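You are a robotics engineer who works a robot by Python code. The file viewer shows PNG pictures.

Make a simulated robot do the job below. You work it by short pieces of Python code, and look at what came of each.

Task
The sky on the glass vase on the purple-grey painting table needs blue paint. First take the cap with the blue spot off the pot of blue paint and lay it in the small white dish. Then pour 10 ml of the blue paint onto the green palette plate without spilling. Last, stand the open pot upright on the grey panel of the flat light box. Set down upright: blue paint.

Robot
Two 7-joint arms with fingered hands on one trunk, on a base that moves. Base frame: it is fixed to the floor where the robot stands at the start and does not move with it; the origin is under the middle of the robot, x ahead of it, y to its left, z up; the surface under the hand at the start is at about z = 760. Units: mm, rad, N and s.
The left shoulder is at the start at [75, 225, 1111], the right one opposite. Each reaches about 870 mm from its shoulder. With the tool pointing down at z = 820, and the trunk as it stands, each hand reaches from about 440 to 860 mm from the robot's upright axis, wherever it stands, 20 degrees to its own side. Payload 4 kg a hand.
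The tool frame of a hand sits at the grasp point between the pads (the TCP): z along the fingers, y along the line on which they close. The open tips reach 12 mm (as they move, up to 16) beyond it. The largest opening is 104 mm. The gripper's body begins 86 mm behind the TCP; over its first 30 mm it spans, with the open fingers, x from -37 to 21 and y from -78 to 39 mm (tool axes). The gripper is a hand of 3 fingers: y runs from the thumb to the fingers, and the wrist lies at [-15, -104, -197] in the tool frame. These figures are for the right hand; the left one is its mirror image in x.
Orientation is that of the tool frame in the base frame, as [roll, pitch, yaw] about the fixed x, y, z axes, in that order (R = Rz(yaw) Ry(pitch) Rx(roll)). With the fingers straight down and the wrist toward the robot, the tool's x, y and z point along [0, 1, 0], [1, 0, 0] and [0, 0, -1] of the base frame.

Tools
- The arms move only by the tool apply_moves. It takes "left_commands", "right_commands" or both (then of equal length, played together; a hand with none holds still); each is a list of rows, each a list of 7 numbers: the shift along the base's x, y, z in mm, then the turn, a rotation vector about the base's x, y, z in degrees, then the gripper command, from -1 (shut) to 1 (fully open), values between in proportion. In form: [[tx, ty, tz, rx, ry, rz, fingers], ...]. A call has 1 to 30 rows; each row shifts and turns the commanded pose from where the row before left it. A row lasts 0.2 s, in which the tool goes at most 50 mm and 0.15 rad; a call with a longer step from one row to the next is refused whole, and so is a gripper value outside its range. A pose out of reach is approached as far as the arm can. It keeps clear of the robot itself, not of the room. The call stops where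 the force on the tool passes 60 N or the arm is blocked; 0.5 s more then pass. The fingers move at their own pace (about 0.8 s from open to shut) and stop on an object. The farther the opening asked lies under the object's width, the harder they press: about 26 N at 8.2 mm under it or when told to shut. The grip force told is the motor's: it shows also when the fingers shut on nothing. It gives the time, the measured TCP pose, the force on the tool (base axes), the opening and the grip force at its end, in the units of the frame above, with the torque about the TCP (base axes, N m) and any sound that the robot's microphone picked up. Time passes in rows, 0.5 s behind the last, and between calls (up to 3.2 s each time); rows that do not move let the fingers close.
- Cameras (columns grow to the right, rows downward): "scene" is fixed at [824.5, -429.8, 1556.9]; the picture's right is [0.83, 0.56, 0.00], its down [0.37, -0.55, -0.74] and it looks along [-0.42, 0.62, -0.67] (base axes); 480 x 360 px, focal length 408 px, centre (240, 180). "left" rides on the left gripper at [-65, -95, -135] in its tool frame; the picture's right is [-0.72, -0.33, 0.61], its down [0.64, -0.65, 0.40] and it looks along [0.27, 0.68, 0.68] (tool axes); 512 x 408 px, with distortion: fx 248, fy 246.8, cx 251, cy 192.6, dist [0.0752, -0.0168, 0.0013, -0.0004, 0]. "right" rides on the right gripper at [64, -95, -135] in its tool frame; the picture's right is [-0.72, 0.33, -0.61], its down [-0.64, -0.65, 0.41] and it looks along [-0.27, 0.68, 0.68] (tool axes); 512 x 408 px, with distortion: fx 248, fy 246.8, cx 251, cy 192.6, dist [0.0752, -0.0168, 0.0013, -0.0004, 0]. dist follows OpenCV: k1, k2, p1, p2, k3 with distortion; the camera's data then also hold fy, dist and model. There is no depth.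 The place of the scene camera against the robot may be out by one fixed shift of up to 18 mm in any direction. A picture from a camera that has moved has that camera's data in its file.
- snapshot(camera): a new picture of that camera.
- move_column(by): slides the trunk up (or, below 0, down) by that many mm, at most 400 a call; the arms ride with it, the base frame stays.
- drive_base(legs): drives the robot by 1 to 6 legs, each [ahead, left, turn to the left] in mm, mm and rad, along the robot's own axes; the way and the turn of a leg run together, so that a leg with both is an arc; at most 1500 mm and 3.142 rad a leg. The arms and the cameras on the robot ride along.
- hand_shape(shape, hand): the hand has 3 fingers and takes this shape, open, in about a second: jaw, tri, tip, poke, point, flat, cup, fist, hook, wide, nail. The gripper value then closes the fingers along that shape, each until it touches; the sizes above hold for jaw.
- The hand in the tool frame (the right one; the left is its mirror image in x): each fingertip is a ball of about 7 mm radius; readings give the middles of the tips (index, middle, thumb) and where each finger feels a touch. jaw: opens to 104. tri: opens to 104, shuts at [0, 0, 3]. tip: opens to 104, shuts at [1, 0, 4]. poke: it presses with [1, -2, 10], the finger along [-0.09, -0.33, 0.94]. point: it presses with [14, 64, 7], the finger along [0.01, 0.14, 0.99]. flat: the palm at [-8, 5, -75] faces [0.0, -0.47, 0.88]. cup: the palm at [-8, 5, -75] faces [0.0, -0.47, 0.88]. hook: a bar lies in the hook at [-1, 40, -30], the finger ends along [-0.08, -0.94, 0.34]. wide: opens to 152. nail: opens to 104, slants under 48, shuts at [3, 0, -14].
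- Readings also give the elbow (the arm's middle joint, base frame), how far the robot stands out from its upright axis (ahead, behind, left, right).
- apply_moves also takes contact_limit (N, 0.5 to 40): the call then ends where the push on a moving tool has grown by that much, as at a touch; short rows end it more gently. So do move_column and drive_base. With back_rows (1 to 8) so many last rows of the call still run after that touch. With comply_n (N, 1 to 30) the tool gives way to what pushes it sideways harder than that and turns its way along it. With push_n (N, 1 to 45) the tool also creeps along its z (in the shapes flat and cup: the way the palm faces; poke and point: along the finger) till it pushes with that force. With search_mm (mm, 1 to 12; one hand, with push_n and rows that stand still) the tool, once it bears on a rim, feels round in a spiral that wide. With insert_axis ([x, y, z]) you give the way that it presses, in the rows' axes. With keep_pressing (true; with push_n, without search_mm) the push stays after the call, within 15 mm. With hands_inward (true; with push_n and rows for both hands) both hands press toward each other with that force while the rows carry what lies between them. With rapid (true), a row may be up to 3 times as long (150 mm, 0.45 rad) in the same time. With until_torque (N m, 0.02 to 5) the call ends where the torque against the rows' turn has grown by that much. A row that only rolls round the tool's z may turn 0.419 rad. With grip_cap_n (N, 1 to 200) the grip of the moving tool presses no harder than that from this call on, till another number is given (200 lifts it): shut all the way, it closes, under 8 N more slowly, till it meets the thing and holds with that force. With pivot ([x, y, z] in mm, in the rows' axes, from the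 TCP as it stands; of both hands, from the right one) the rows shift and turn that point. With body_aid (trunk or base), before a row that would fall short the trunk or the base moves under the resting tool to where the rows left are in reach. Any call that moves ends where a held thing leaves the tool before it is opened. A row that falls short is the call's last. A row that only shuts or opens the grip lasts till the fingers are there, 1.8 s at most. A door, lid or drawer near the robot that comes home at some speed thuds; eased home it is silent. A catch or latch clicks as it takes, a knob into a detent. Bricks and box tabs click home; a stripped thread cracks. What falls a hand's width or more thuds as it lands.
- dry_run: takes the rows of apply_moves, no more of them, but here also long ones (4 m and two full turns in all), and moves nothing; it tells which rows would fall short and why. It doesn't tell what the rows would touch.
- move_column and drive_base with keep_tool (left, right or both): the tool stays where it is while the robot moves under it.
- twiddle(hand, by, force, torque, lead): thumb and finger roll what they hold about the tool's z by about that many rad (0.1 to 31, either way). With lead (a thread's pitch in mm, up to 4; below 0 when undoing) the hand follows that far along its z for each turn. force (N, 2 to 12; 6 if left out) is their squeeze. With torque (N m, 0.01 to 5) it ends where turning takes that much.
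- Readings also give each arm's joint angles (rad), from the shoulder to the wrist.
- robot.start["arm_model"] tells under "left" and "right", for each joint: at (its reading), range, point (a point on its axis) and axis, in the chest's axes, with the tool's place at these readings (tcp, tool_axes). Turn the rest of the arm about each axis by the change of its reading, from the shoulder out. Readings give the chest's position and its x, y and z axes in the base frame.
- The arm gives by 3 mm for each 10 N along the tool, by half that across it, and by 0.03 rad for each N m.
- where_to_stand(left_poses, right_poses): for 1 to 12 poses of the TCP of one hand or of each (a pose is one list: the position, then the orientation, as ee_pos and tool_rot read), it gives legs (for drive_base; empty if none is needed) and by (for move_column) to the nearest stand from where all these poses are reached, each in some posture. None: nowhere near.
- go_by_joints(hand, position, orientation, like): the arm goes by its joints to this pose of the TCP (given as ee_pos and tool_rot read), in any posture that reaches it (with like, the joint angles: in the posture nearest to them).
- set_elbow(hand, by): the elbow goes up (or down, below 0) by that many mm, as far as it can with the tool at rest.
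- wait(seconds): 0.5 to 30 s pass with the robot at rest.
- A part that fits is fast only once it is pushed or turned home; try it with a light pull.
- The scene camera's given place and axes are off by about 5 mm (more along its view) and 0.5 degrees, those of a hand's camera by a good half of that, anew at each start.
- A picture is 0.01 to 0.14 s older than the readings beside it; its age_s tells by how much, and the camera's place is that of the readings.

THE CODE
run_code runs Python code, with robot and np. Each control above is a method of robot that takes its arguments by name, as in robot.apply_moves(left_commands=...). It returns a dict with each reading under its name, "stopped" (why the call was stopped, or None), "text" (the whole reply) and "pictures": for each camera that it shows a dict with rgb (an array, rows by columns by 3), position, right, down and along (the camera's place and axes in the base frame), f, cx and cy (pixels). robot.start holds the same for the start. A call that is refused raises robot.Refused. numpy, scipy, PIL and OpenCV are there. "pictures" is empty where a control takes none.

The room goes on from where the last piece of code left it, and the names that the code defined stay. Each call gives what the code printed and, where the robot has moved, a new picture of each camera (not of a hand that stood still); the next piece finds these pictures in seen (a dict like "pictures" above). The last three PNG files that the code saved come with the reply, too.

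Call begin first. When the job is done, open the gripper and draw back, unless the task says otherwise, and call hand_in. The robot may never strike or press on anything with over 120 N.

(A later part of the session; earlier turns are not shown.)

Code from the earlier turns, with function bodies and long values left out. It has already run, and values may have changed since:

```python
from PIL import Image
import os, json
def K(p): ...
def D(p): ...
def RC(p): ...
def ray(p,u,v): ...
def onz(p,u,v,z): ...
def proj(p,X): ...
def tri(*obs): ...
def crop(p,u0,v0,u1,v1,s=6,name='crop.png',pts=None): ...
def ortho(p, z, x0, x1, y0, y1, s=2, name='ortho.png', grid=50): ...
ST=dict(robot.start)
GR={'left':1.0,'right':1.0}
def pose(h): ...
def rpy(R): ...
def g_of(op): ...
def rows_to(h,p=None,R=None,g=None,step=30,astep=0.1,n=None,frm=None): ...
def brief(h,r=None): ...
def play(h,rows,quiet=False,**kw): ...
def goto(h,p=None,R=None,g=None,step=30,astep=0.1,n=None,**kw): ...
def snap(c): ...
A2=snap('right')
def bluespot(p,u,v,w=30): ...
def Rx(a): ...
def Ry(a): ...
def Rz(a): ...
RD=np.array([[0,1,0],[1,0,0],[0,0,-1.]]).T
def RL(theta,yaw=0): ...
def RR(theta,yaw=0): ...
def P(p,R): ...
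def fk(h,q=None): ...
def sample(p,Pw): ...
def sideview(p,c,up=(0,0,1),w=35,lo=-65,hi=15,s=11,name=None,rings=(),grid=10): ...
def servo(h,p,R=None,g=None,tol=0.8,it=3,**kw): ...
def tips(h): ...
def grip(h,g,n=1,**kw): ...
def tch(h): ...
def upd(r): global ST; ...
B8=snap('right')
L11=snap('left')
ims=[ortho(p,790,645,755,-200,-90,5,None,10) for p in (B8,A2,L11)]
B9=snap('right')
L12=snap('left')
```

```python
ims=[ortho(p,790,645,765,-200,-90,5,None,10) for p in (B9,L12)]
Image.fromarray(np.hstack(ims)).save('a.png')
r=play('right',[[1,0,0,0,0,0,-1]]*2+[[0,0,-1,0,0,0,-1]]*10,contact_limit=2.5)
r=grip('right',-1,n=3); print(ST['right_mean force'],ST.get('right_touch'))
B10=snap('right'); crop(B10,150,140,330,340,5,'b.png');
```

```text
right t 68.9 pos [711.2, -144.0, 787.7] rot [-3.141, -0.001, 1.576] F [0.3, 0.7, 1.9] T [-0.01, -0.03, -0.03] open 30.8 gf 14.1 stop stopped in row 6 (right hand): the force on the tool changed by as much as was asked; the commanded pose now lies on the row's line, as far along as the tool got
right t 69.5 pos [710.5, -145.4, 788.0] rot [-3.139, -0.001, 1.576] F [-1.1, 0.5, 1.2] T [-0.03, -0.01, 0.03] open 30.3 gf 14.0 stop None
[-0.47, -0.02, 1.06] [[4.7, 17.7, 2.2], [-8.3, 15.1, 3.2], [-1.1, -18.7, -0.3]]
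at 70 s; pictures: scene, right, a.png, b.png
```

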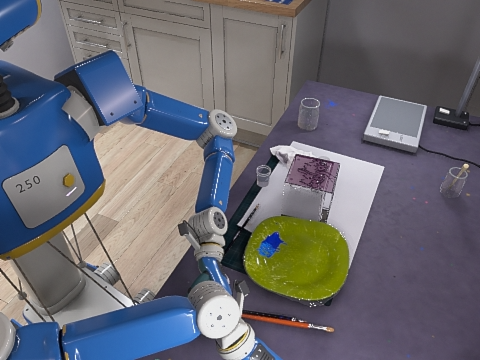

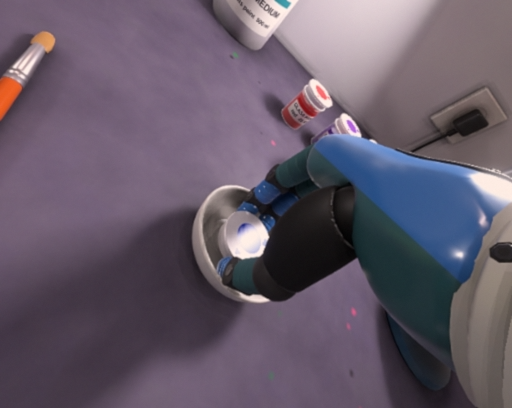

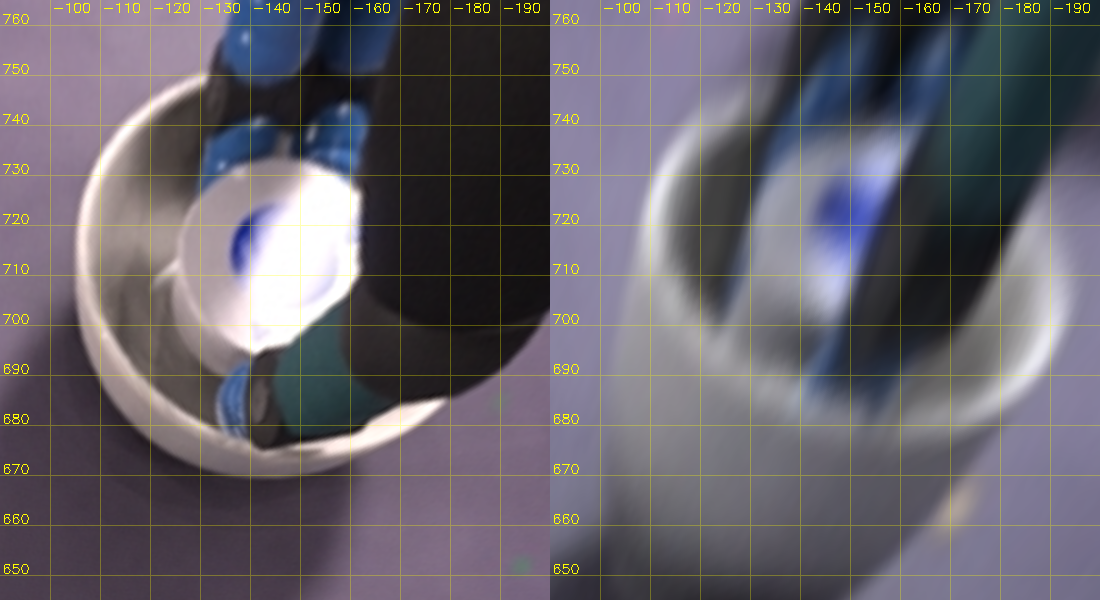

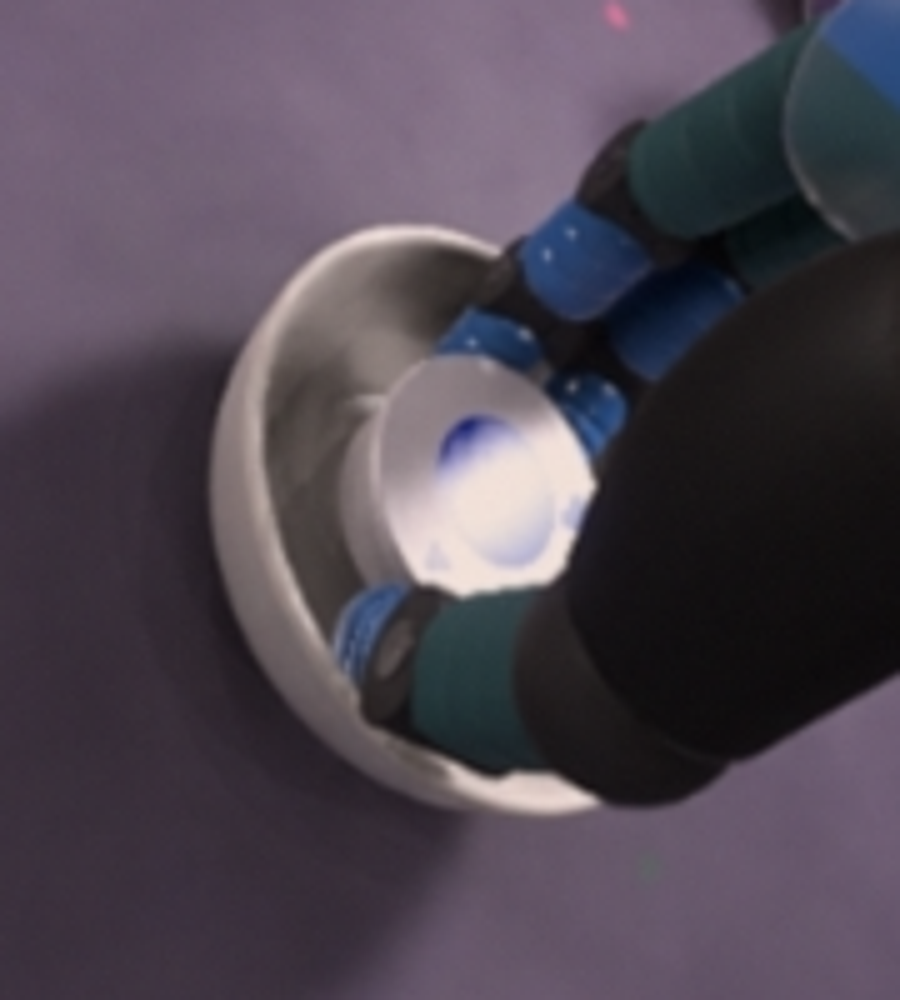

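```python
L13=snap('left')
r=play('right',[[-0.5,0,1.5,0,0,0,-1]]*10)
r=grip('right',-1,n=3); print(ST['right_mean force'])
L14=snap('left'); B11=snap('right')
ims=[crop(p,180,85,280,165,5,'x.png') for p in (L11,L13,L14)]
os.remove('x.png')
Image.fromarray(np.hstack(ims)).save('a.png')
ims=[np.hstack([ortho(p,z,645,765,-200,-90,4,None,10) for p in (B11,B8,L14)]) for z in (790,796)]
Image.fromarray(np.vstack(ims)).save('b.png')
```

```text
right t 71.9 pos [706.1, -145.4, 803.5] rot [-3.139, -0.001, 1.576] F [-0.1, 0.5, -0.7] T [0.01, 0.0, 0.0] open 30.5 gf 14.4 stop None
right t 72.6 pos [706.1, -145.5, 803.4] rot [-3.139, -0.001, 1.576] F [0.1, 0.0, -0.2] T [0.01, 0.0, 0.0] open 30.5 gf 14.0 stop None
[-0.02, 0.05, 0.08]
at 73 s; pictures: scene, right, a.png, b.png
```

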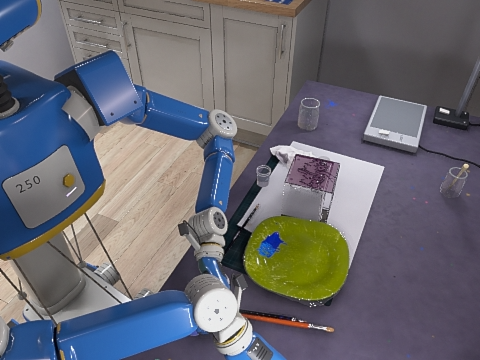

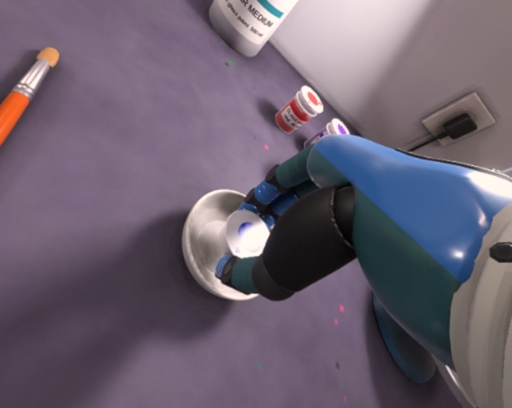

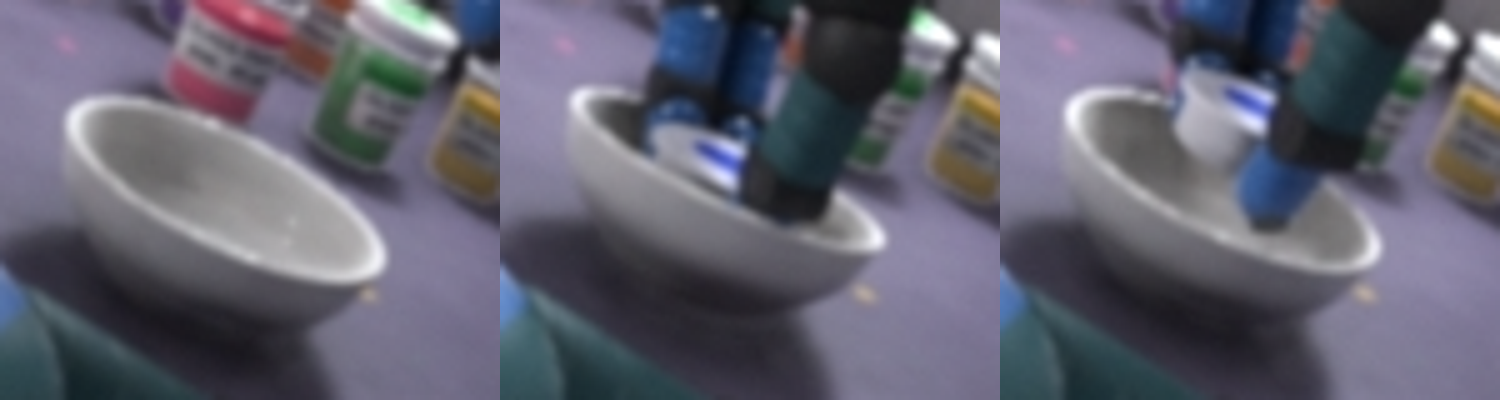

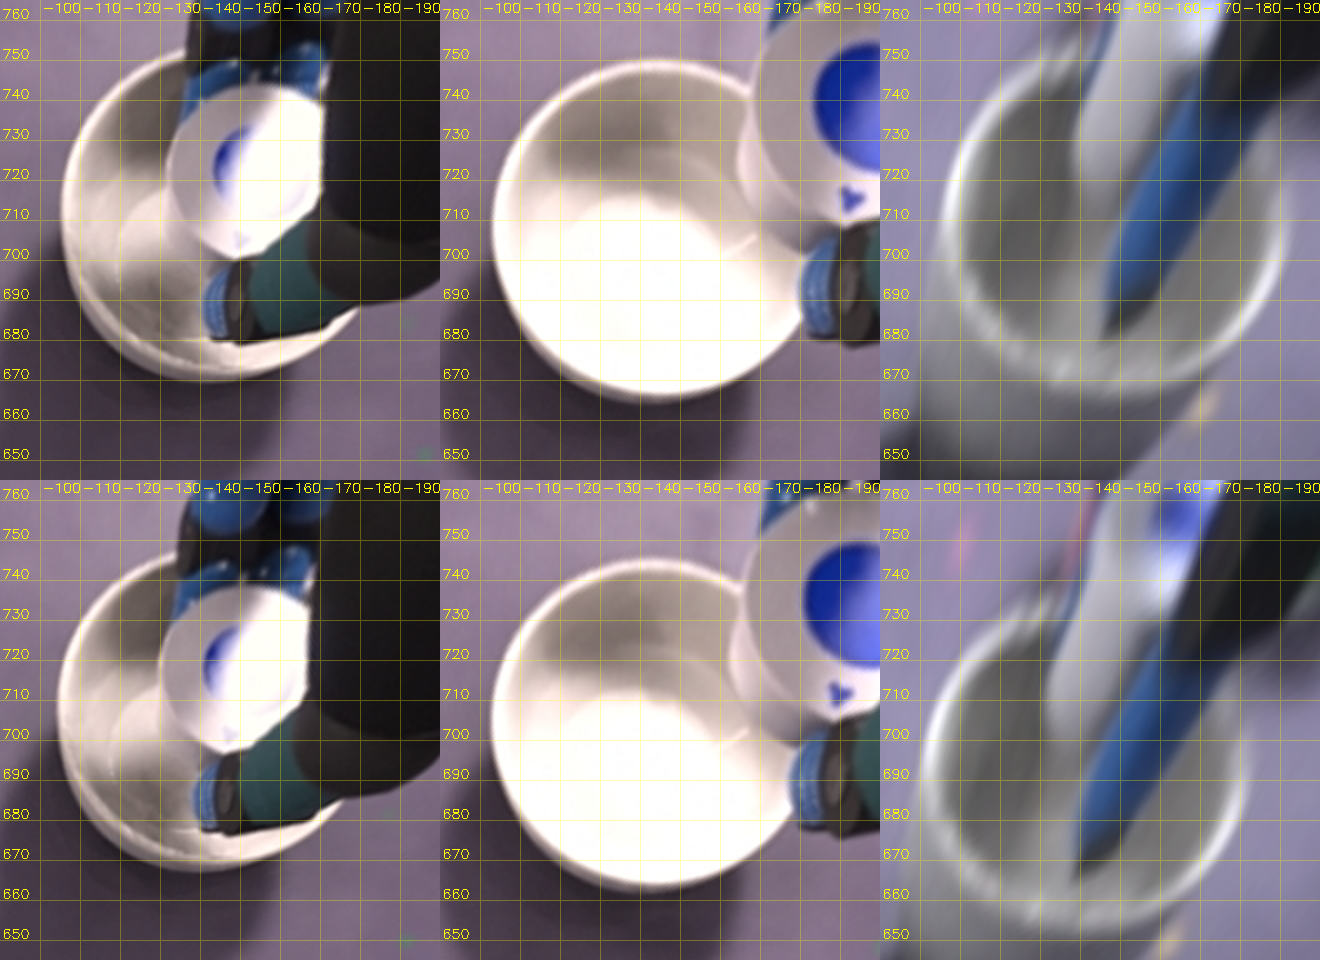

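```python
servo('right',[712,-144,802],RD,step=3,it=2)
r=goto('right',[712,-144,791.5],RD,step=1.5,contact_limit=2)
r=grip('right',-1,n=3); print(ST['right_mean force'])
L15=snap('left')
r=play('right',[[0,0,0,0,0,0,g_of(33)],[0,0,0,0,0,0,g_of(38)],[0,0,0,0,0,0,g_of(43)]])
print(r['text'])
L16=snap('left'); B12=snap('right')
ims=[crop(p,180,85,280,165,5,'x.png') for p in (L14,L15,L16)]
os.remove('x.png')
Image.fromarray(np.hstack(ims)).save('a.png')
crop(B12,150,140,330,340,5,'b.png');
```

```text
right t 74.1 pos [712.3, -143.6, 800.4] rot [3.138, -0.007, 1.565] F [0.0, 0.0, 0.9] T [0.01, 0.02, 0.03] open 30.5 gf 14.6 stop None
right t 75.8 pos [710.3, -145.9, 792.9] rot [3.142, 0.009, 1.573] F [-0.1, 0.5, -0.3] T [-0.03, -0.01, 0.03] open 30.5 gf 13.4 stop None
right t 76.4 pos [710.6, -146.2, 793.0] rot [3.142, 0.009, 1.573] F [-0.5, 0.2, -0.2] T [0.02, -0.02, -0.01] open 30.5 gf 14.2 stop None
[0.13, 0.06, 0.0]
right t 77.7 pos [710.5, -145.9, 793.2] rot [3.142, 0.009, 1.573] F [-0.3, 0.1, 0.3] T [0.01, 0.0, 0.0] open 42.6 gf 0.1 stop None
t: 77.7
left_ee_pos: [516.5, -119.7, 786.0]
left_tool_rot: [3.128, 1.181, 1.553]
left_contact_force: [0.1, -0.1, -0.7]
left_mean force: [0.15, -0.12, -0.23]
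left_ft_torque: [-0.01, 0.0, 0.0]
left_opening: 27.6
left_gripper_force: 21.6
left_shape: jaw
left_fingertips: [[-6.6, 20.0, 4.2], [10.6, 21.2, 3.1], [-1.0, -22.9, 3.3]]
left_touch: [[-5.9, 15.7, 3.6], [10.6, 17.1, 1.8], [-0.1, -18.3, 1.0]]
left_joint angles: [0.541, 0.934, -0.97, 2.025, 0.311, -0.29, 2.002]
left_elbow: [236.4, 336.3, 890.2]
right_ee_pos: [710.5, -145.9, 793.2]
right_tool_rot: [3.142, 0.009, 1.573]
right_contact_force: [-0.3, 0.1, 0.3]
right_mean force: [-0.09, 0.26, -0.09]
right_ft_torque: [0.01, 0.0, 0.0]
right_opening: 42.6
right_gripper_force: 0.1
right_shape: jaw
right_fingertips: [[5.6, 27.9, 4.1], [-10.9, 28.2, 4.1], [0.1, -28.9, 2.5]]
right_touch: [-, [-11.8, 39.2, 4.4], -]
right_joint angles: [1.354, 0.557, -1.278, 1.281, -2.257, 1.157, -2.021]
right_elbow: [402.2, -405.7, 1022.5]
right joints allow a turn about the tool's z of: [1.222, -0.698]
trunk travel left (down, up): [-465.0, 475.0]
robot x, y, heading: [-1.6, -116.1, -0.001]
stands out: [775.0, 306.0, 526.0, 355.0]
chest position: [3.6, -115.7, 1049.7]
chest axes: [[1.0, -0.0021, -0.0029], [0.0021, 1.0, -0.0008], [0.0029, 0.0008, 1.0]]
at 78 s; pictures: scene, right, a.png, b.png
```

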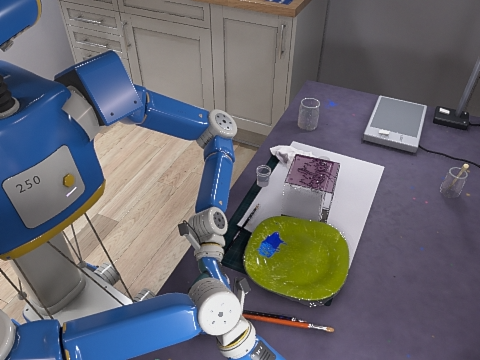

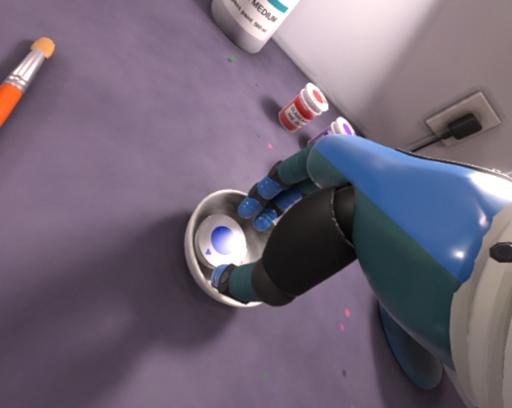

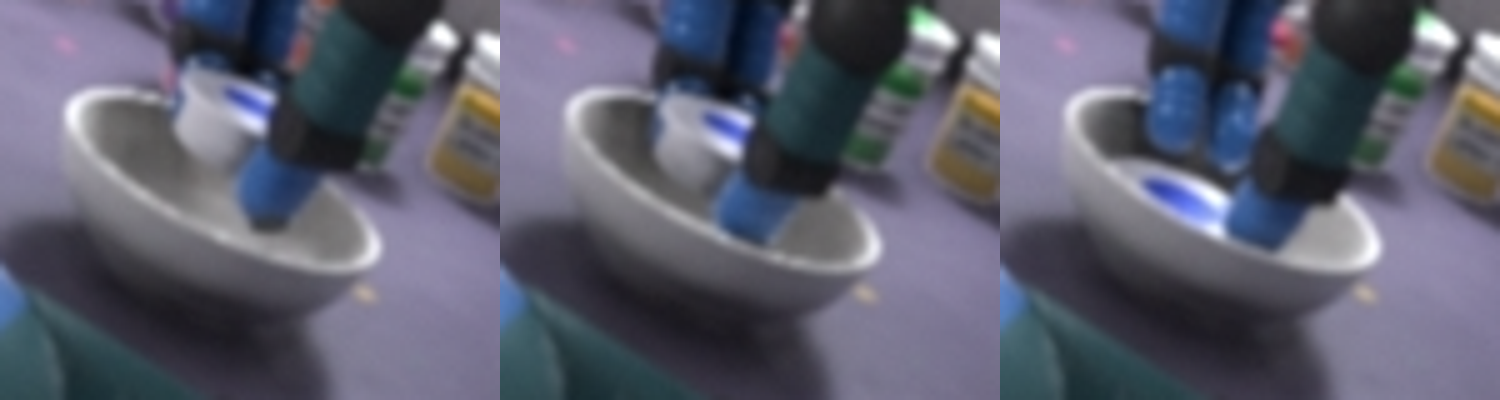

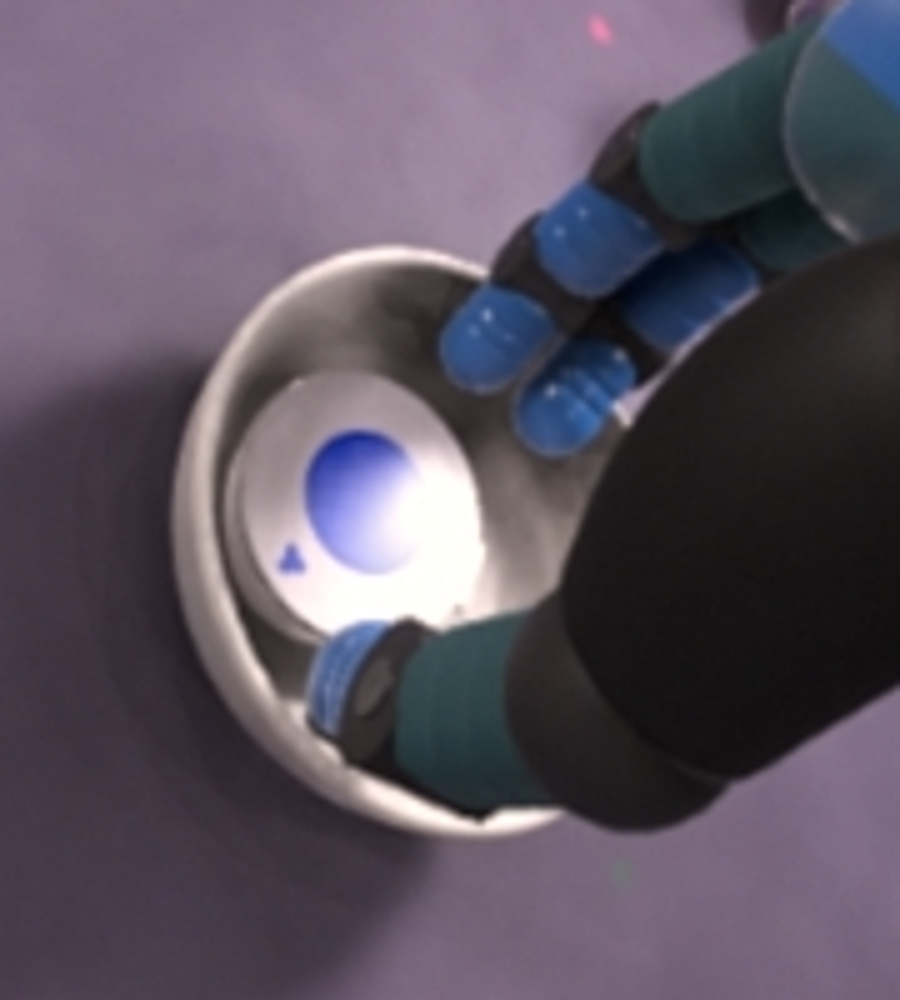

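```python
play('right',[[0,0,4,0,0,0,GR['right']]]*4+[[0,-3,15,0,0,0,GR['right']]]*4)
B13=snap('right')
goto('right',[560,-230,880],RD,step=20)
r=upd(robot.wait(seconds=1))
B14=snap('right'); L17=snap('left')
crop(B13,130,150,300,330,4,'a.png');
crop(B14,0,130,170,330,5,'b.png');
crop(L17,210,160,340,290,7,'c.png');
```

```text
right t 79.8 pos [710.5, -156.9, 866.5] rot [3.142, 0.009, 1.573] F [-0.2, 0.4, 0.3] T [0.02, -0.01, 0.02] open 43.6 gf 0.1 stop None
right t 82.1 pos [560.9, -229.3, 881.8] rot [-3.137, -0.005, 1.572] F [0.0, -0.2, -0.1] T [0.01, 0.01, 0.01] open 43.6 gf 0.1 stop None
at 83 s; pictures: scene, right, a.png, b.png, c.png
```

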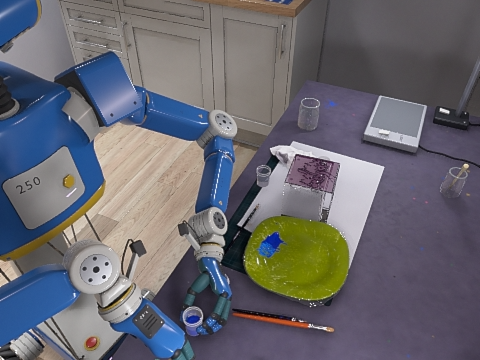

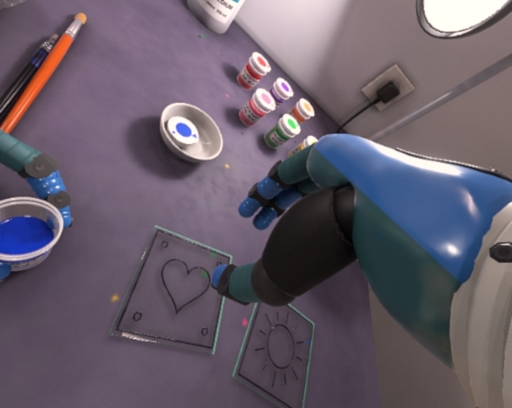

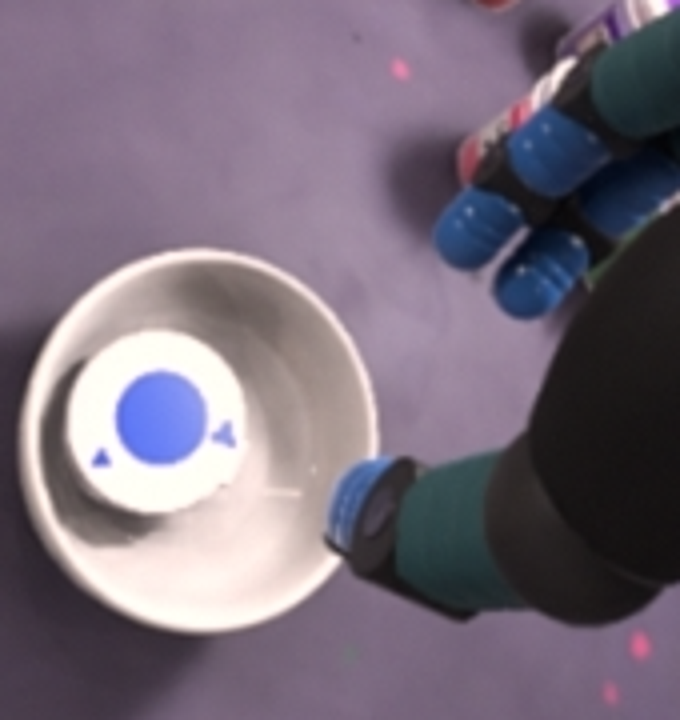

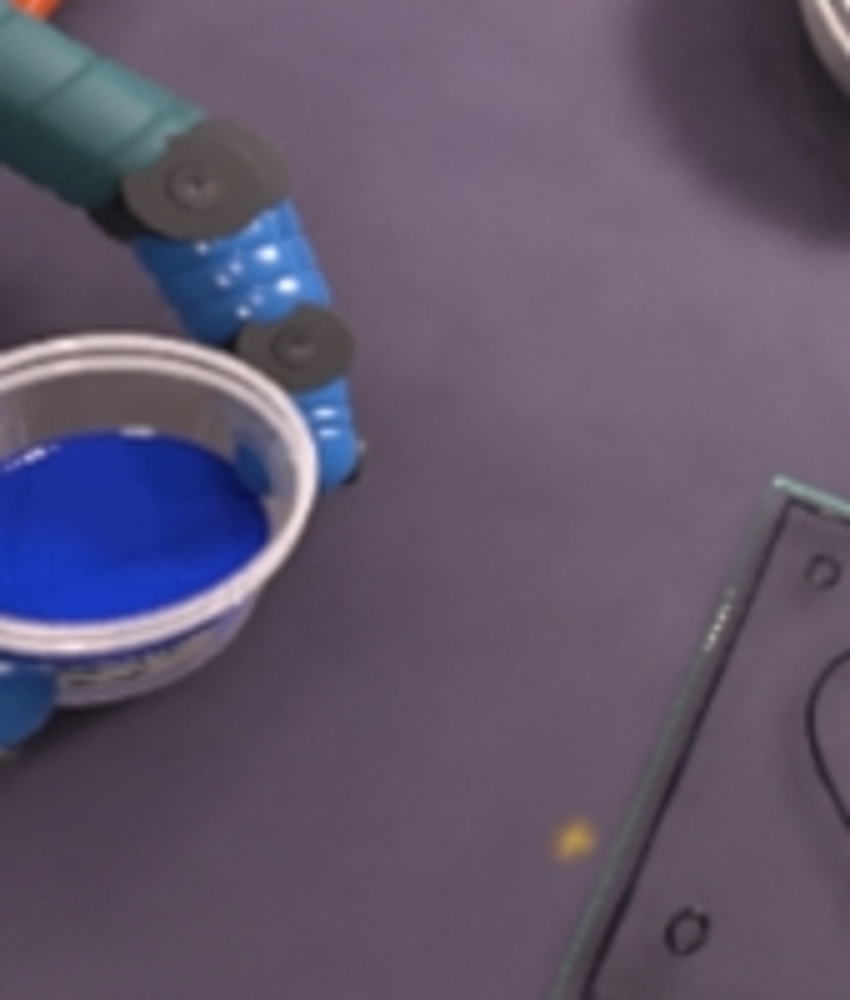

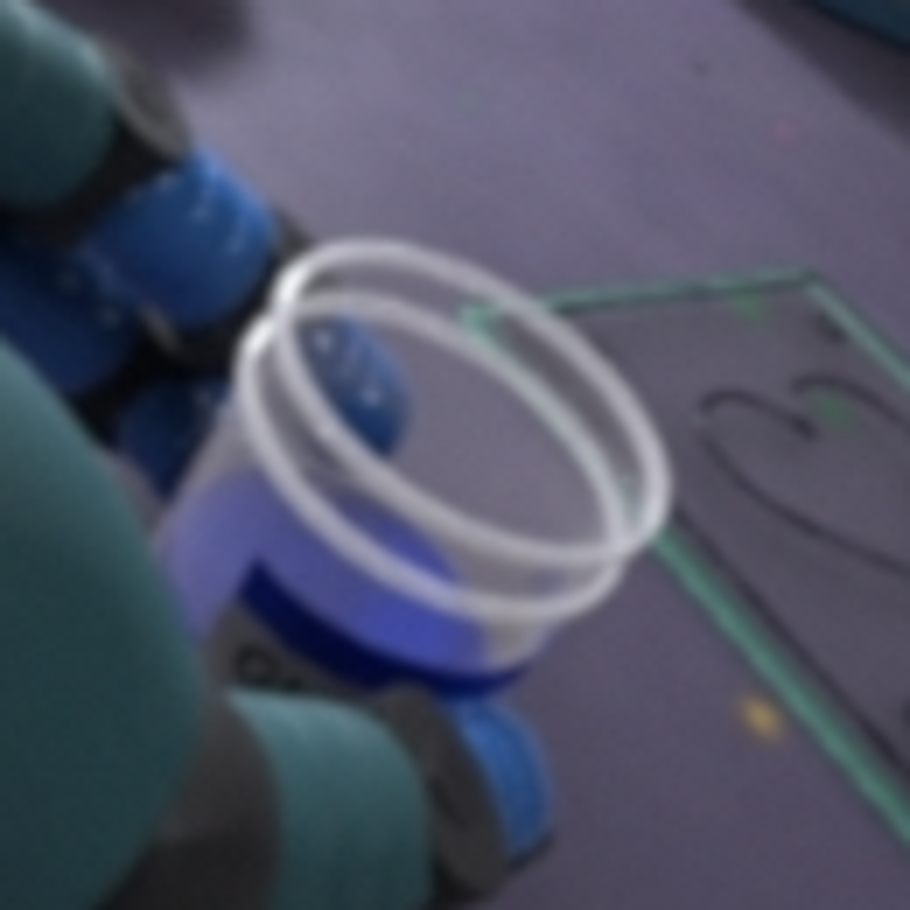

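```python
goto('right',[540,-290,940],RD,step=25)
RG0=pose('left')[1]; PG0=pose('left')[0]
play('left',[[0,0,3,0,0,0,-1]]*3+[[0,0,8,0,0,0,-1]]*8)
print(ST.get('left_touch'),ST['left_elbow'])
L18=snap('left')
ims=[crop(p,210,160,340,290,5,'x.png') for p in (L17,L18)]
os.remove('x.png')
Image.fromarray(np.hstack(ims)).save('a.png')
for i in range(3):
    r=upd(robot.wait(seconds=10)); print(ST['left_mean force'],ST['right_mean force'])
```

```text
right t 84.3 pos [539.9, -290.5, 941.5] rot [3.137, -0.002, 1.573] F [-0.2, -0.2, 0.0] T [0.03, 0.02, -0.01] open 43.6 gf 0.1 stop None
left t 86.7 pos [516.5, -118.9, 856.6] rot [3.124, 1.178, 1.549] F [0.5, 0.3, -0.7] T [0.01, -0.02, 0.0] open 28.4 gf 22.1 stop None
[[-5.8, 15.9, 2.5], [11.4, 17.5, 2.0], [-0.1, -19.0, 1.2]] [253.9, 350.1, 928.7]
[0.03, -0.04, -0.21] [-0.03, 0.12, 0.08]
[-0.14, 0.04, -0.43] [0.02, 0.08, 0.0]
[-0.05, 0.0, -0.31] [0.07, -0.02, 0.04]
at 117 s; pictures: scene, right, left, a.png
```

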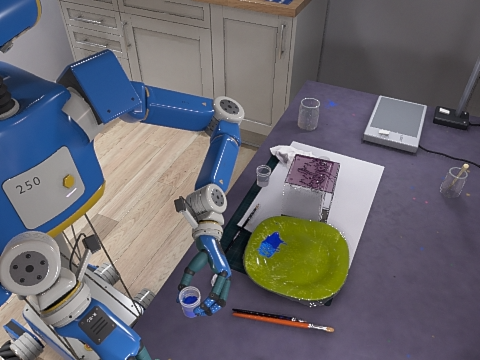

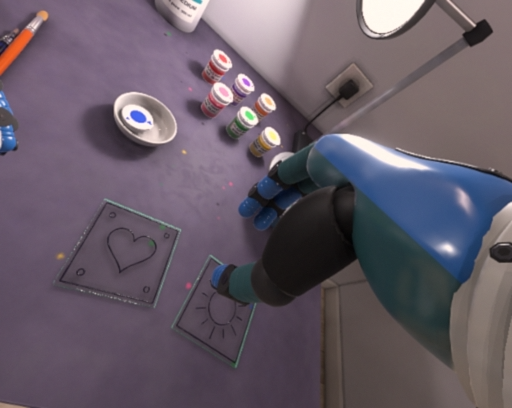

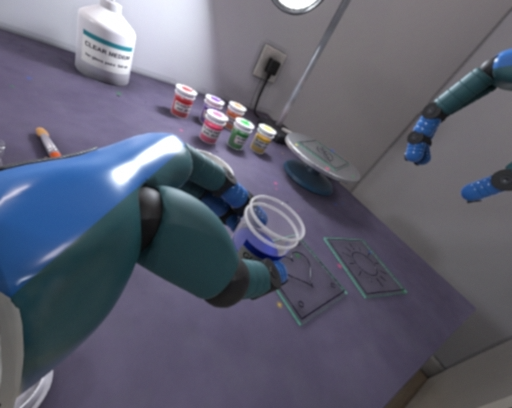

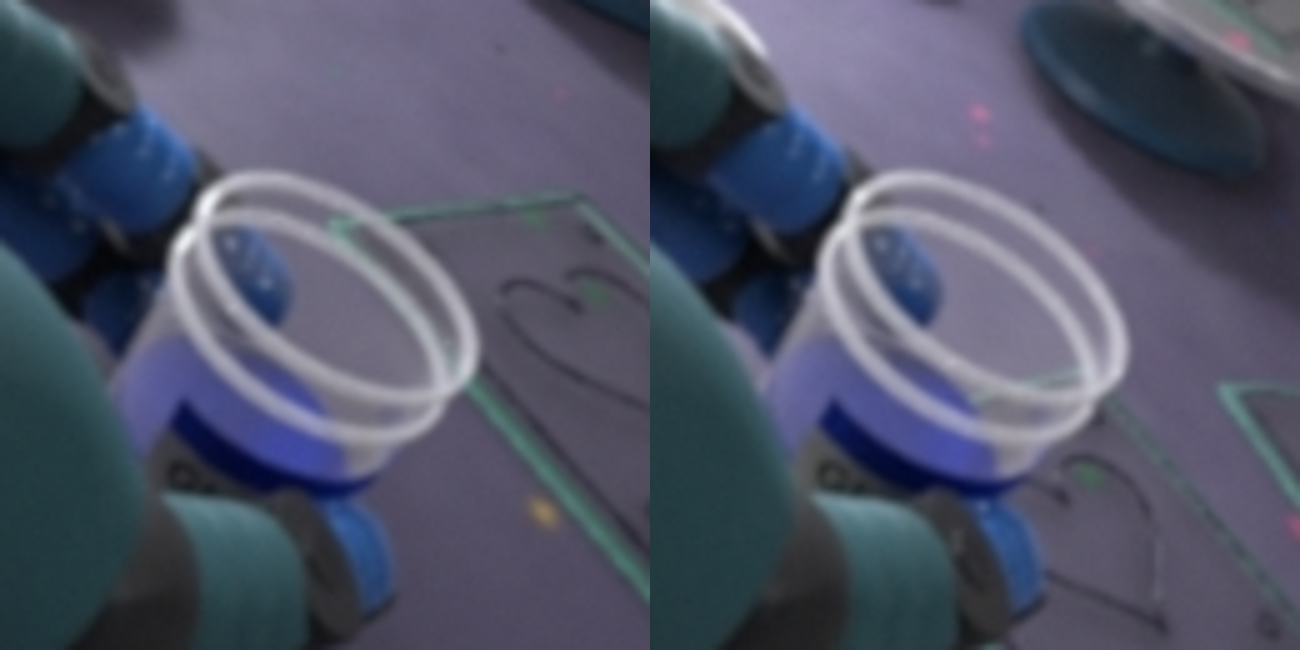

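```python
CAMR=np.array([64,-95,-135.])
# pot frame in left tool frame (pot upright at RG0)
UPT=RG0.T@np.array([0,0,1.]); print('pot up in tool',UPT.round(3))
def view_pose(potc,az,el,dist,R):
    cam=np.array(potc)+dist*np.array([np.cos(np.radians(az))*np.cos(np.radians(el)),np.sin(np.radians(az))*np.cos(np.radians(el)),np.sin(np.radians(el))])
    tcp=cam-R@CAMR
    d=R.T@(np.array(potc)-cam); c=np.array([[-0.72,0.33,-0.61],[-0.64,-0.65,0.41],[-0.27,0.68,0.68]])@d
    return tcp,(251+248*c[0]/c[2],192+247*c[1]/c[2]),d+CAMR
pc=np.array([560,-110,990.])
for ly in (-30,-45):
    print(ly,robot.dry_run(left_commands=rows_to('left',pc,Rz(ly)@RG0))['text'])
for th,yaw,az in [(22,25,-105),(30,30,-100),(40,40,-100),(10,20,-105)]:
    R=RR(th,yaw); t,uv,dt=view_pose(pc,az,0,120,R); print(th,yaw,az,t,np.array(uv),dt)
    print(robot.dry_run(right_commands=rows_to('right',t,R,step=50,astep=.15))['text'])
```

```text
pot up in tool [-0.9  0.  -0.4]
-30 every row is in reach
left fingertips at the last pose, as now bent (base frame): [[575.0, -127.0, 995.0], [580.0, -122.0, 980.0], [540.0, -104.0, 990.0]]
-45 every row is in reach
left fingertips at the last pose, as now bent (base frame): [[571.0, -130.0, 994.0], [577.0, -127.0, 980.0], [543.0, -98.0, 990.0]]
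22 25 -105 [572.3 -94.  880.1] [125.1 101. ] [ 98.4 -17.9 -49.8]
every row is in reach
right fingertips at the last pose, as now bent (base frame): [[595.0, -77.0, 883.0], [598.0, -83.0, 868.0], [545.0, -104.0, 878.0]]
30 30 -100 [ 579.  -107.1  867.1] [103.  69.] [110.  -17.9 -55.4]
every row is in reach
right fingertips at the last pose, as now bent (base frame): [[600.0, -87.0, 870.0], [604.0, -95.0, 855.0], [553.0, -119.0, 866.0]]
40 40 -100 [ 571.9 -119.4  854.2] [136.   6.] [113.6  -3.1 -75.9]
every row is in reach
right fingertips at the last pose, as now bent (base frame): [[589.0, -96.0, 855.0], [596.0, -104.0, 842.0], [548.0, -136.0, 852.0]]
10 20 -105 [576.5 -78.9 903.5] [139.4 155.5] [ 81.1 -26.2 -38.2]
every row is in reach
right fingertips at the last pose, as now bent (base frame): [[600.0, -64.0, 909.0], [601.0, -67.0, 892.0], [548.0, -85.0, 903.0]]
at 117 s; pictures: scene
```

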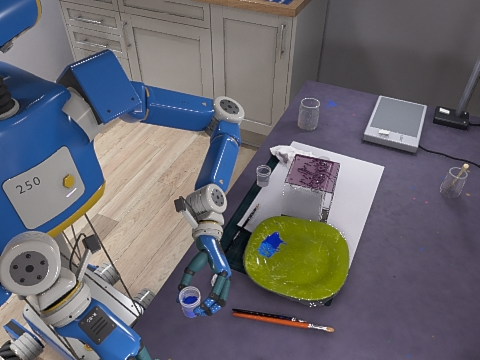

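```python
RM=Rz(-45)@RG0
goto('left',pc,RM,step=10,astep=0.06)
print(fk('left'))
RV=RR(20,25); t,uv,dt=view_pose(pc,-105,0,120,RV)
goto('right',t+[-10,-90,0],RV,step=25)
print(fk('right'))
goto('right',t,RV,step=15,contact_limit=6)
r=upd(robot.wait(seconds=2))
M1=snap('right'); PM1=pose('left')
crop(M1,50,20,220,190,6,'a.png');
sideview(M1,PM1[0],lo=-35,hi=35,s=14,w=30,name='b.png');
```

```text
left t 120.1 pos [559.3, -110.9, 991.5] rot [3.141, 1.181, 0.784] F [0.7, 0.1, -0.7] T [0.02, -0.03, -0.02] open 27.7 gf 22.2 stop None
[[  70.8   35.9 1047.2]
 [  90.7   97.9 1072.9]
 [ 165.5  144.1 1111.4]
 [ 358.8  234.8 1185.4]
 [ 455.   201.4 1153.5]
 [ 616.7   94.3 1054.8]
 [ 611.4   42.3 1038. ]
 [ 557.5 -112.4  993.2]]
right t 123.9 pos [561.8, -180.7, 883.9] rot [-3.128, -1.218, 1.987] F [-0.1, -0.8, 0.2] T [0.01, 0.01, 0.03] open 43.6 gf 0.1 stop None
[[  70.1 -273.9 1046.6]
 [  83.2 -342.5 1051.1]
 [ 132.  -415.  1011.2]
 [ 271.2 -568.   920.2]
 [ 370.1 -527.9  918. ]
 [ 543.2 -397.8  939.2]
 [ 556.  -346.6  923.9]
 [ 558.5 -181.4  884.8]]
right t 128.2 pos [572.0, -85.3, 883.8] rot [3.138, -1.222, 2.014] F [-0.5, -0.4, -0.3] T [0.0, 0.02, -0.01] open 43.6 gf 0.0 stop None
at 130 s; pictures: scene, right, left, a.png, b.png
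```

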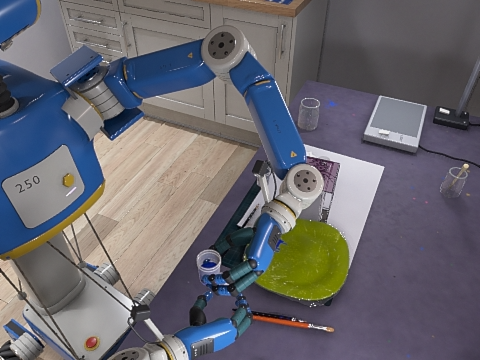

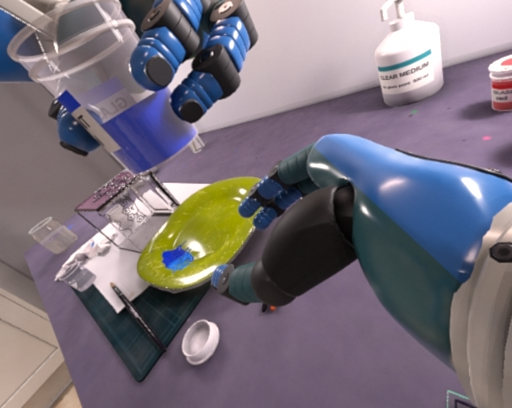

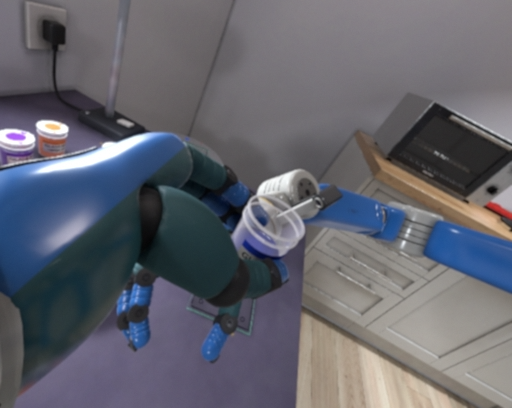

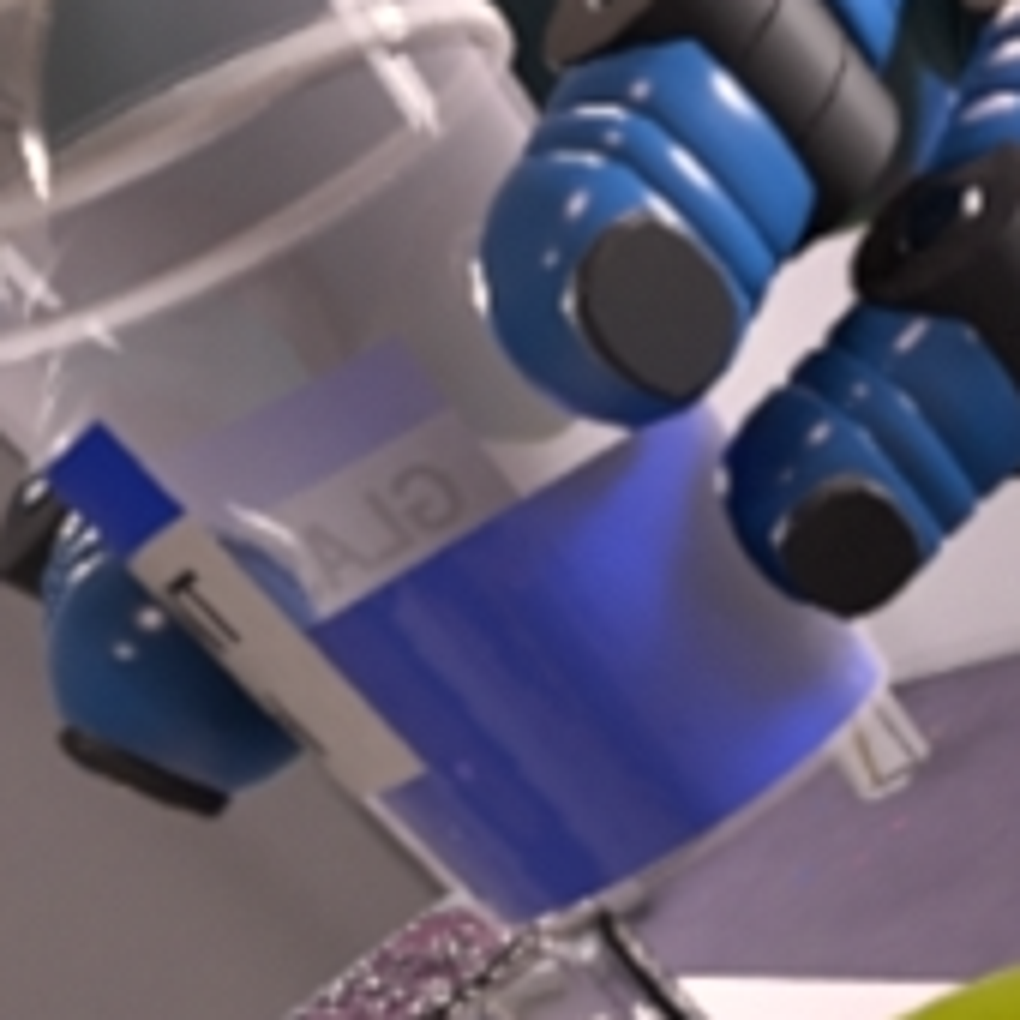

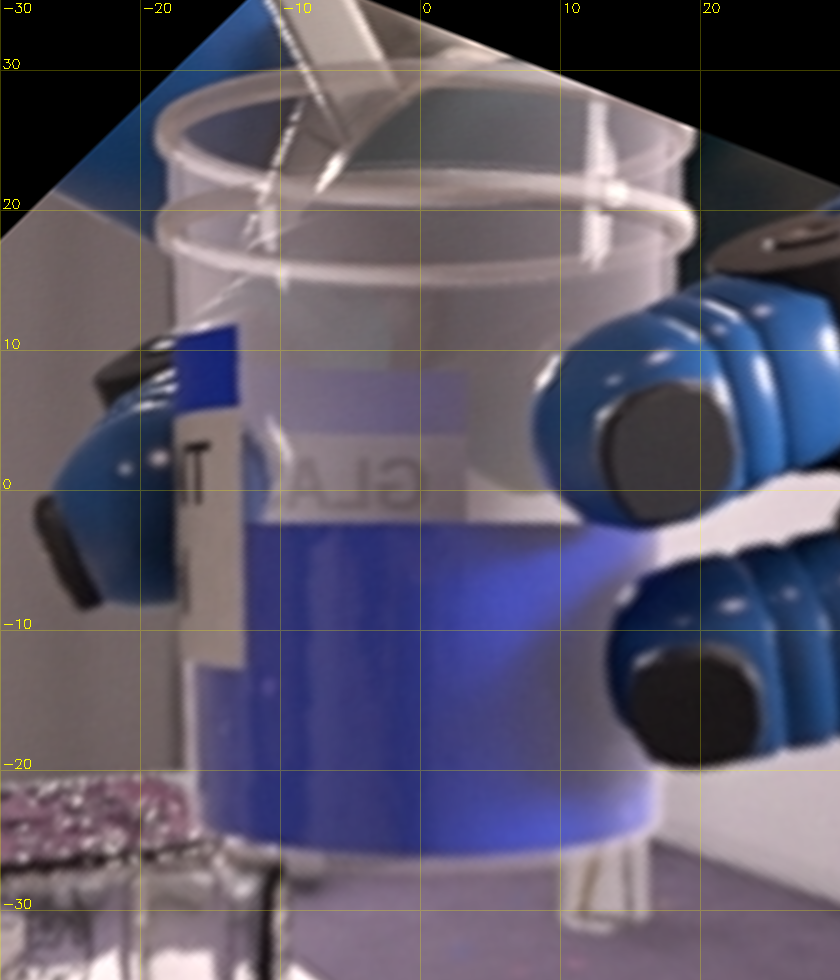

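```python
dv=np.array([np.cos(np.radians(75)),np.sin(np.radians(75)),0]); ev=np.cross(dv,[0,0,1])
MV=[(M1,PM1)]
for (a,b,c) in [(-20,-45,0),(-30,-45,35),(-30,20,35),(-30,15,-15),(-70,0,0),(-12,-12,0)]:
    goto('right',t+a*dv+b*ev+[0,0,c],RV,step=15,quiet=True)
    r=upd(robot.wait(seconds=1.5)); MV.append((snap('right'),pose('left'))); print(ST['right_ee_pos'],ST['right_tool_rot'],ST['left_ee_pos'],ST['left_tool_rot'])
ims=[sideview(m,p[0],lo=-35,hi=35,s=7,w=28) for m,p in MV]
Image.fromarray(np.vstack([np.hstack(ims[:4]),np.hstack(ims[4:]+[ims[0]*0])])).save('a.png')
```

```text
[519.3, -100.3, 884.5] [3.138, -1.222, 2.014] [559.1, -110.6, 991.1] [3.137, 1.182, 0.782]
[520.3, -109.5, 918.0] [3.138, -1.222, 2.014] [559.1, -110.7, 991.1] [3.137, 1.182, 0.782]
[583.7, -125.0, 917.4] [-3.137, -1.224, 1.998] [559.1, -110.6, 991.0] [3.137, 1.182, 0.782]
[576.8, -121.8, 868.0] [-3.138, -1.216, 2.006] [559.1, -110.6, 991.0] [3.137, 1.182, 0.782]
[549.1, -158.5, 883.1] [-3.136, -1.226, 2.006] [559.1, -110.8, 991.1] [3.137, 1.182, 0.782]
[558.0, -97.8, 886.7] [-3.141, -1.218, 2.002] [559.1, -110.6, 991.0] [3.137, 1.182, 0.782]
at 147 s; pictures: scene, right, a.png
```

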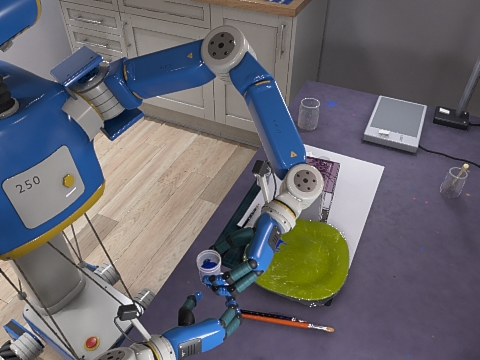

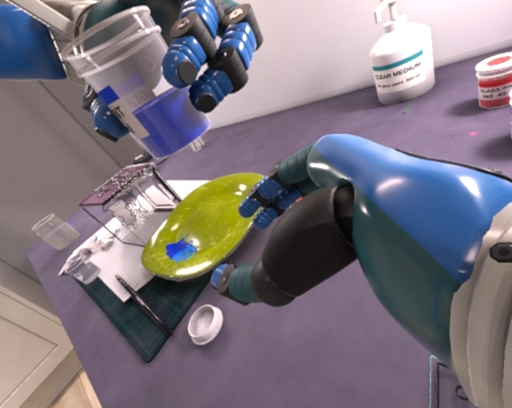

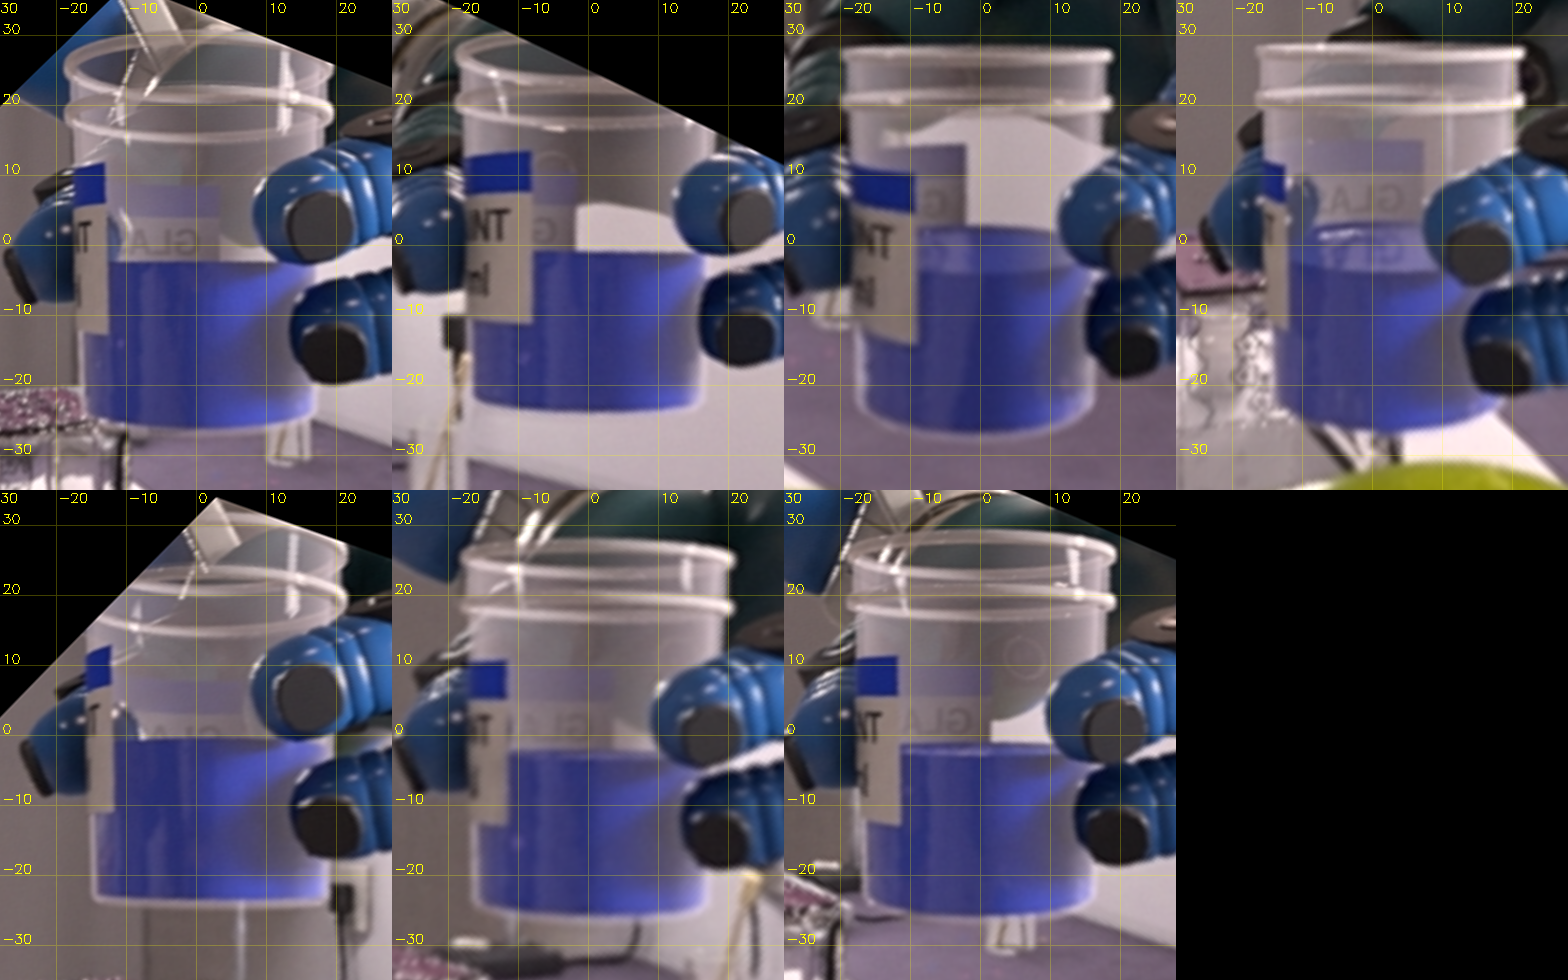

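```python
from scipy.ndimage import gaussian_filter1d as gf1
def edges(prof,xs,k=3,sg=3):
    d=gf1(prof.astype(float),sg,order=1); a=np.abs(d)
    idx=[i for i in range(1,len(a)-1) if a[i]>a[i-1] and a[i]>=a[i+1]]; idx=sorted(idx,key=lambda i:-a[i])[:k]
    return [round(float(xs[i]),2) for i in sorted(idx)]
def measure(m,c,hs=(-6,-10,-16,-19),xs_=(-4,0,4)):
    s=20; a=sideview(m,c,lo=-35,hi=35,s=s,w=28,grid=0).astype(float)
    bl=(a[...,2]-0.5*(a[...,0]+a[...,1]))/(a.sum(2)/3+10)
    X=np.arange(-28,28,1/s); Z=np.arange(35,-35,-1/s)
    o=np.array(m['position']); print('cam dz %.1f dist %.1f'%(o[2]-c[2],np.linalg.norm((o-c)[:2])))
    for h in hs:
        i=int((35-h)*s); print('  h',h,edges(bl[i-15:i+15].mean(0),X,3,6))
    for x in xs_:
        j=int((x+28)*s); print('  x',x,edges(bl[:,j-20:j+20].mean(1),Z,3,6))
for i in (0,1,4,5,6): measure(MV[i][0],MV[i][1][0],hs=(-15,-19))
ims=[sideview(MV[i][0],MV[i][1][0],lo=-30,hi=32,s=16,w=24,grid=5) for i in (1,6)]
Image.fromarray(np.hstack(ims)).save('a.png')
```

```text
cam dz -1.6 dist 114.5
  h -15 [13.85, 15.0, 24.55]
  h -19 [-15.7, -12.0, -7.85]
  x -4 [4.0, -2.45, -25.85]
  x 0 [8.55, -2.35, -26.0]
  x 4 [-2.4, -5.2, -26.0]
cam dz -0.7 dist 148.7
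  h -15 [-16.2, 16.85, 18.8]
  h -19 [-19.1, -16.2, -6.15]
  x -4 [10.55, -0.85, -23.45]
  x 0 [24.65, -1.15, -23.5]
  x 4 [23.25, -1.15, -23.5]
cam dz -15.1 dist 147.9
  h -15 [-14.1, -10.85, 23.7]
  h -19 [-14.0, -10.8, -6.95]
  x -4 [24.3, -0.6, -23.2]
  x 0 [7.8, -0.4, -23.25]
  x 4 [7.7, -0.4, -23.4]
cam dz -1.3 dist 189.0
  h -15 [-15.35, 23.45, 24.8]
  h -19 [-15.2, -11.65, -7.5]
  x -4 [28.45, -2.2, -25.25]
  x 0 [-2.15, -3.5, -25.35]
  x 4 [-2.3, -3.2, -25.45]
cam dz 2.4 dist 129.5
  h -15 [14.1, 15.45, 24.45]
  h -19 [-15.9, -11.65, -7.65]
  x -4 [-1.0, -3.0, -25.55]
  x 0 [-0.95, -3.1, -25.6]
  x 4 [29.65, -1.25, -25.5]
at 147 s; pictures: a.png
```

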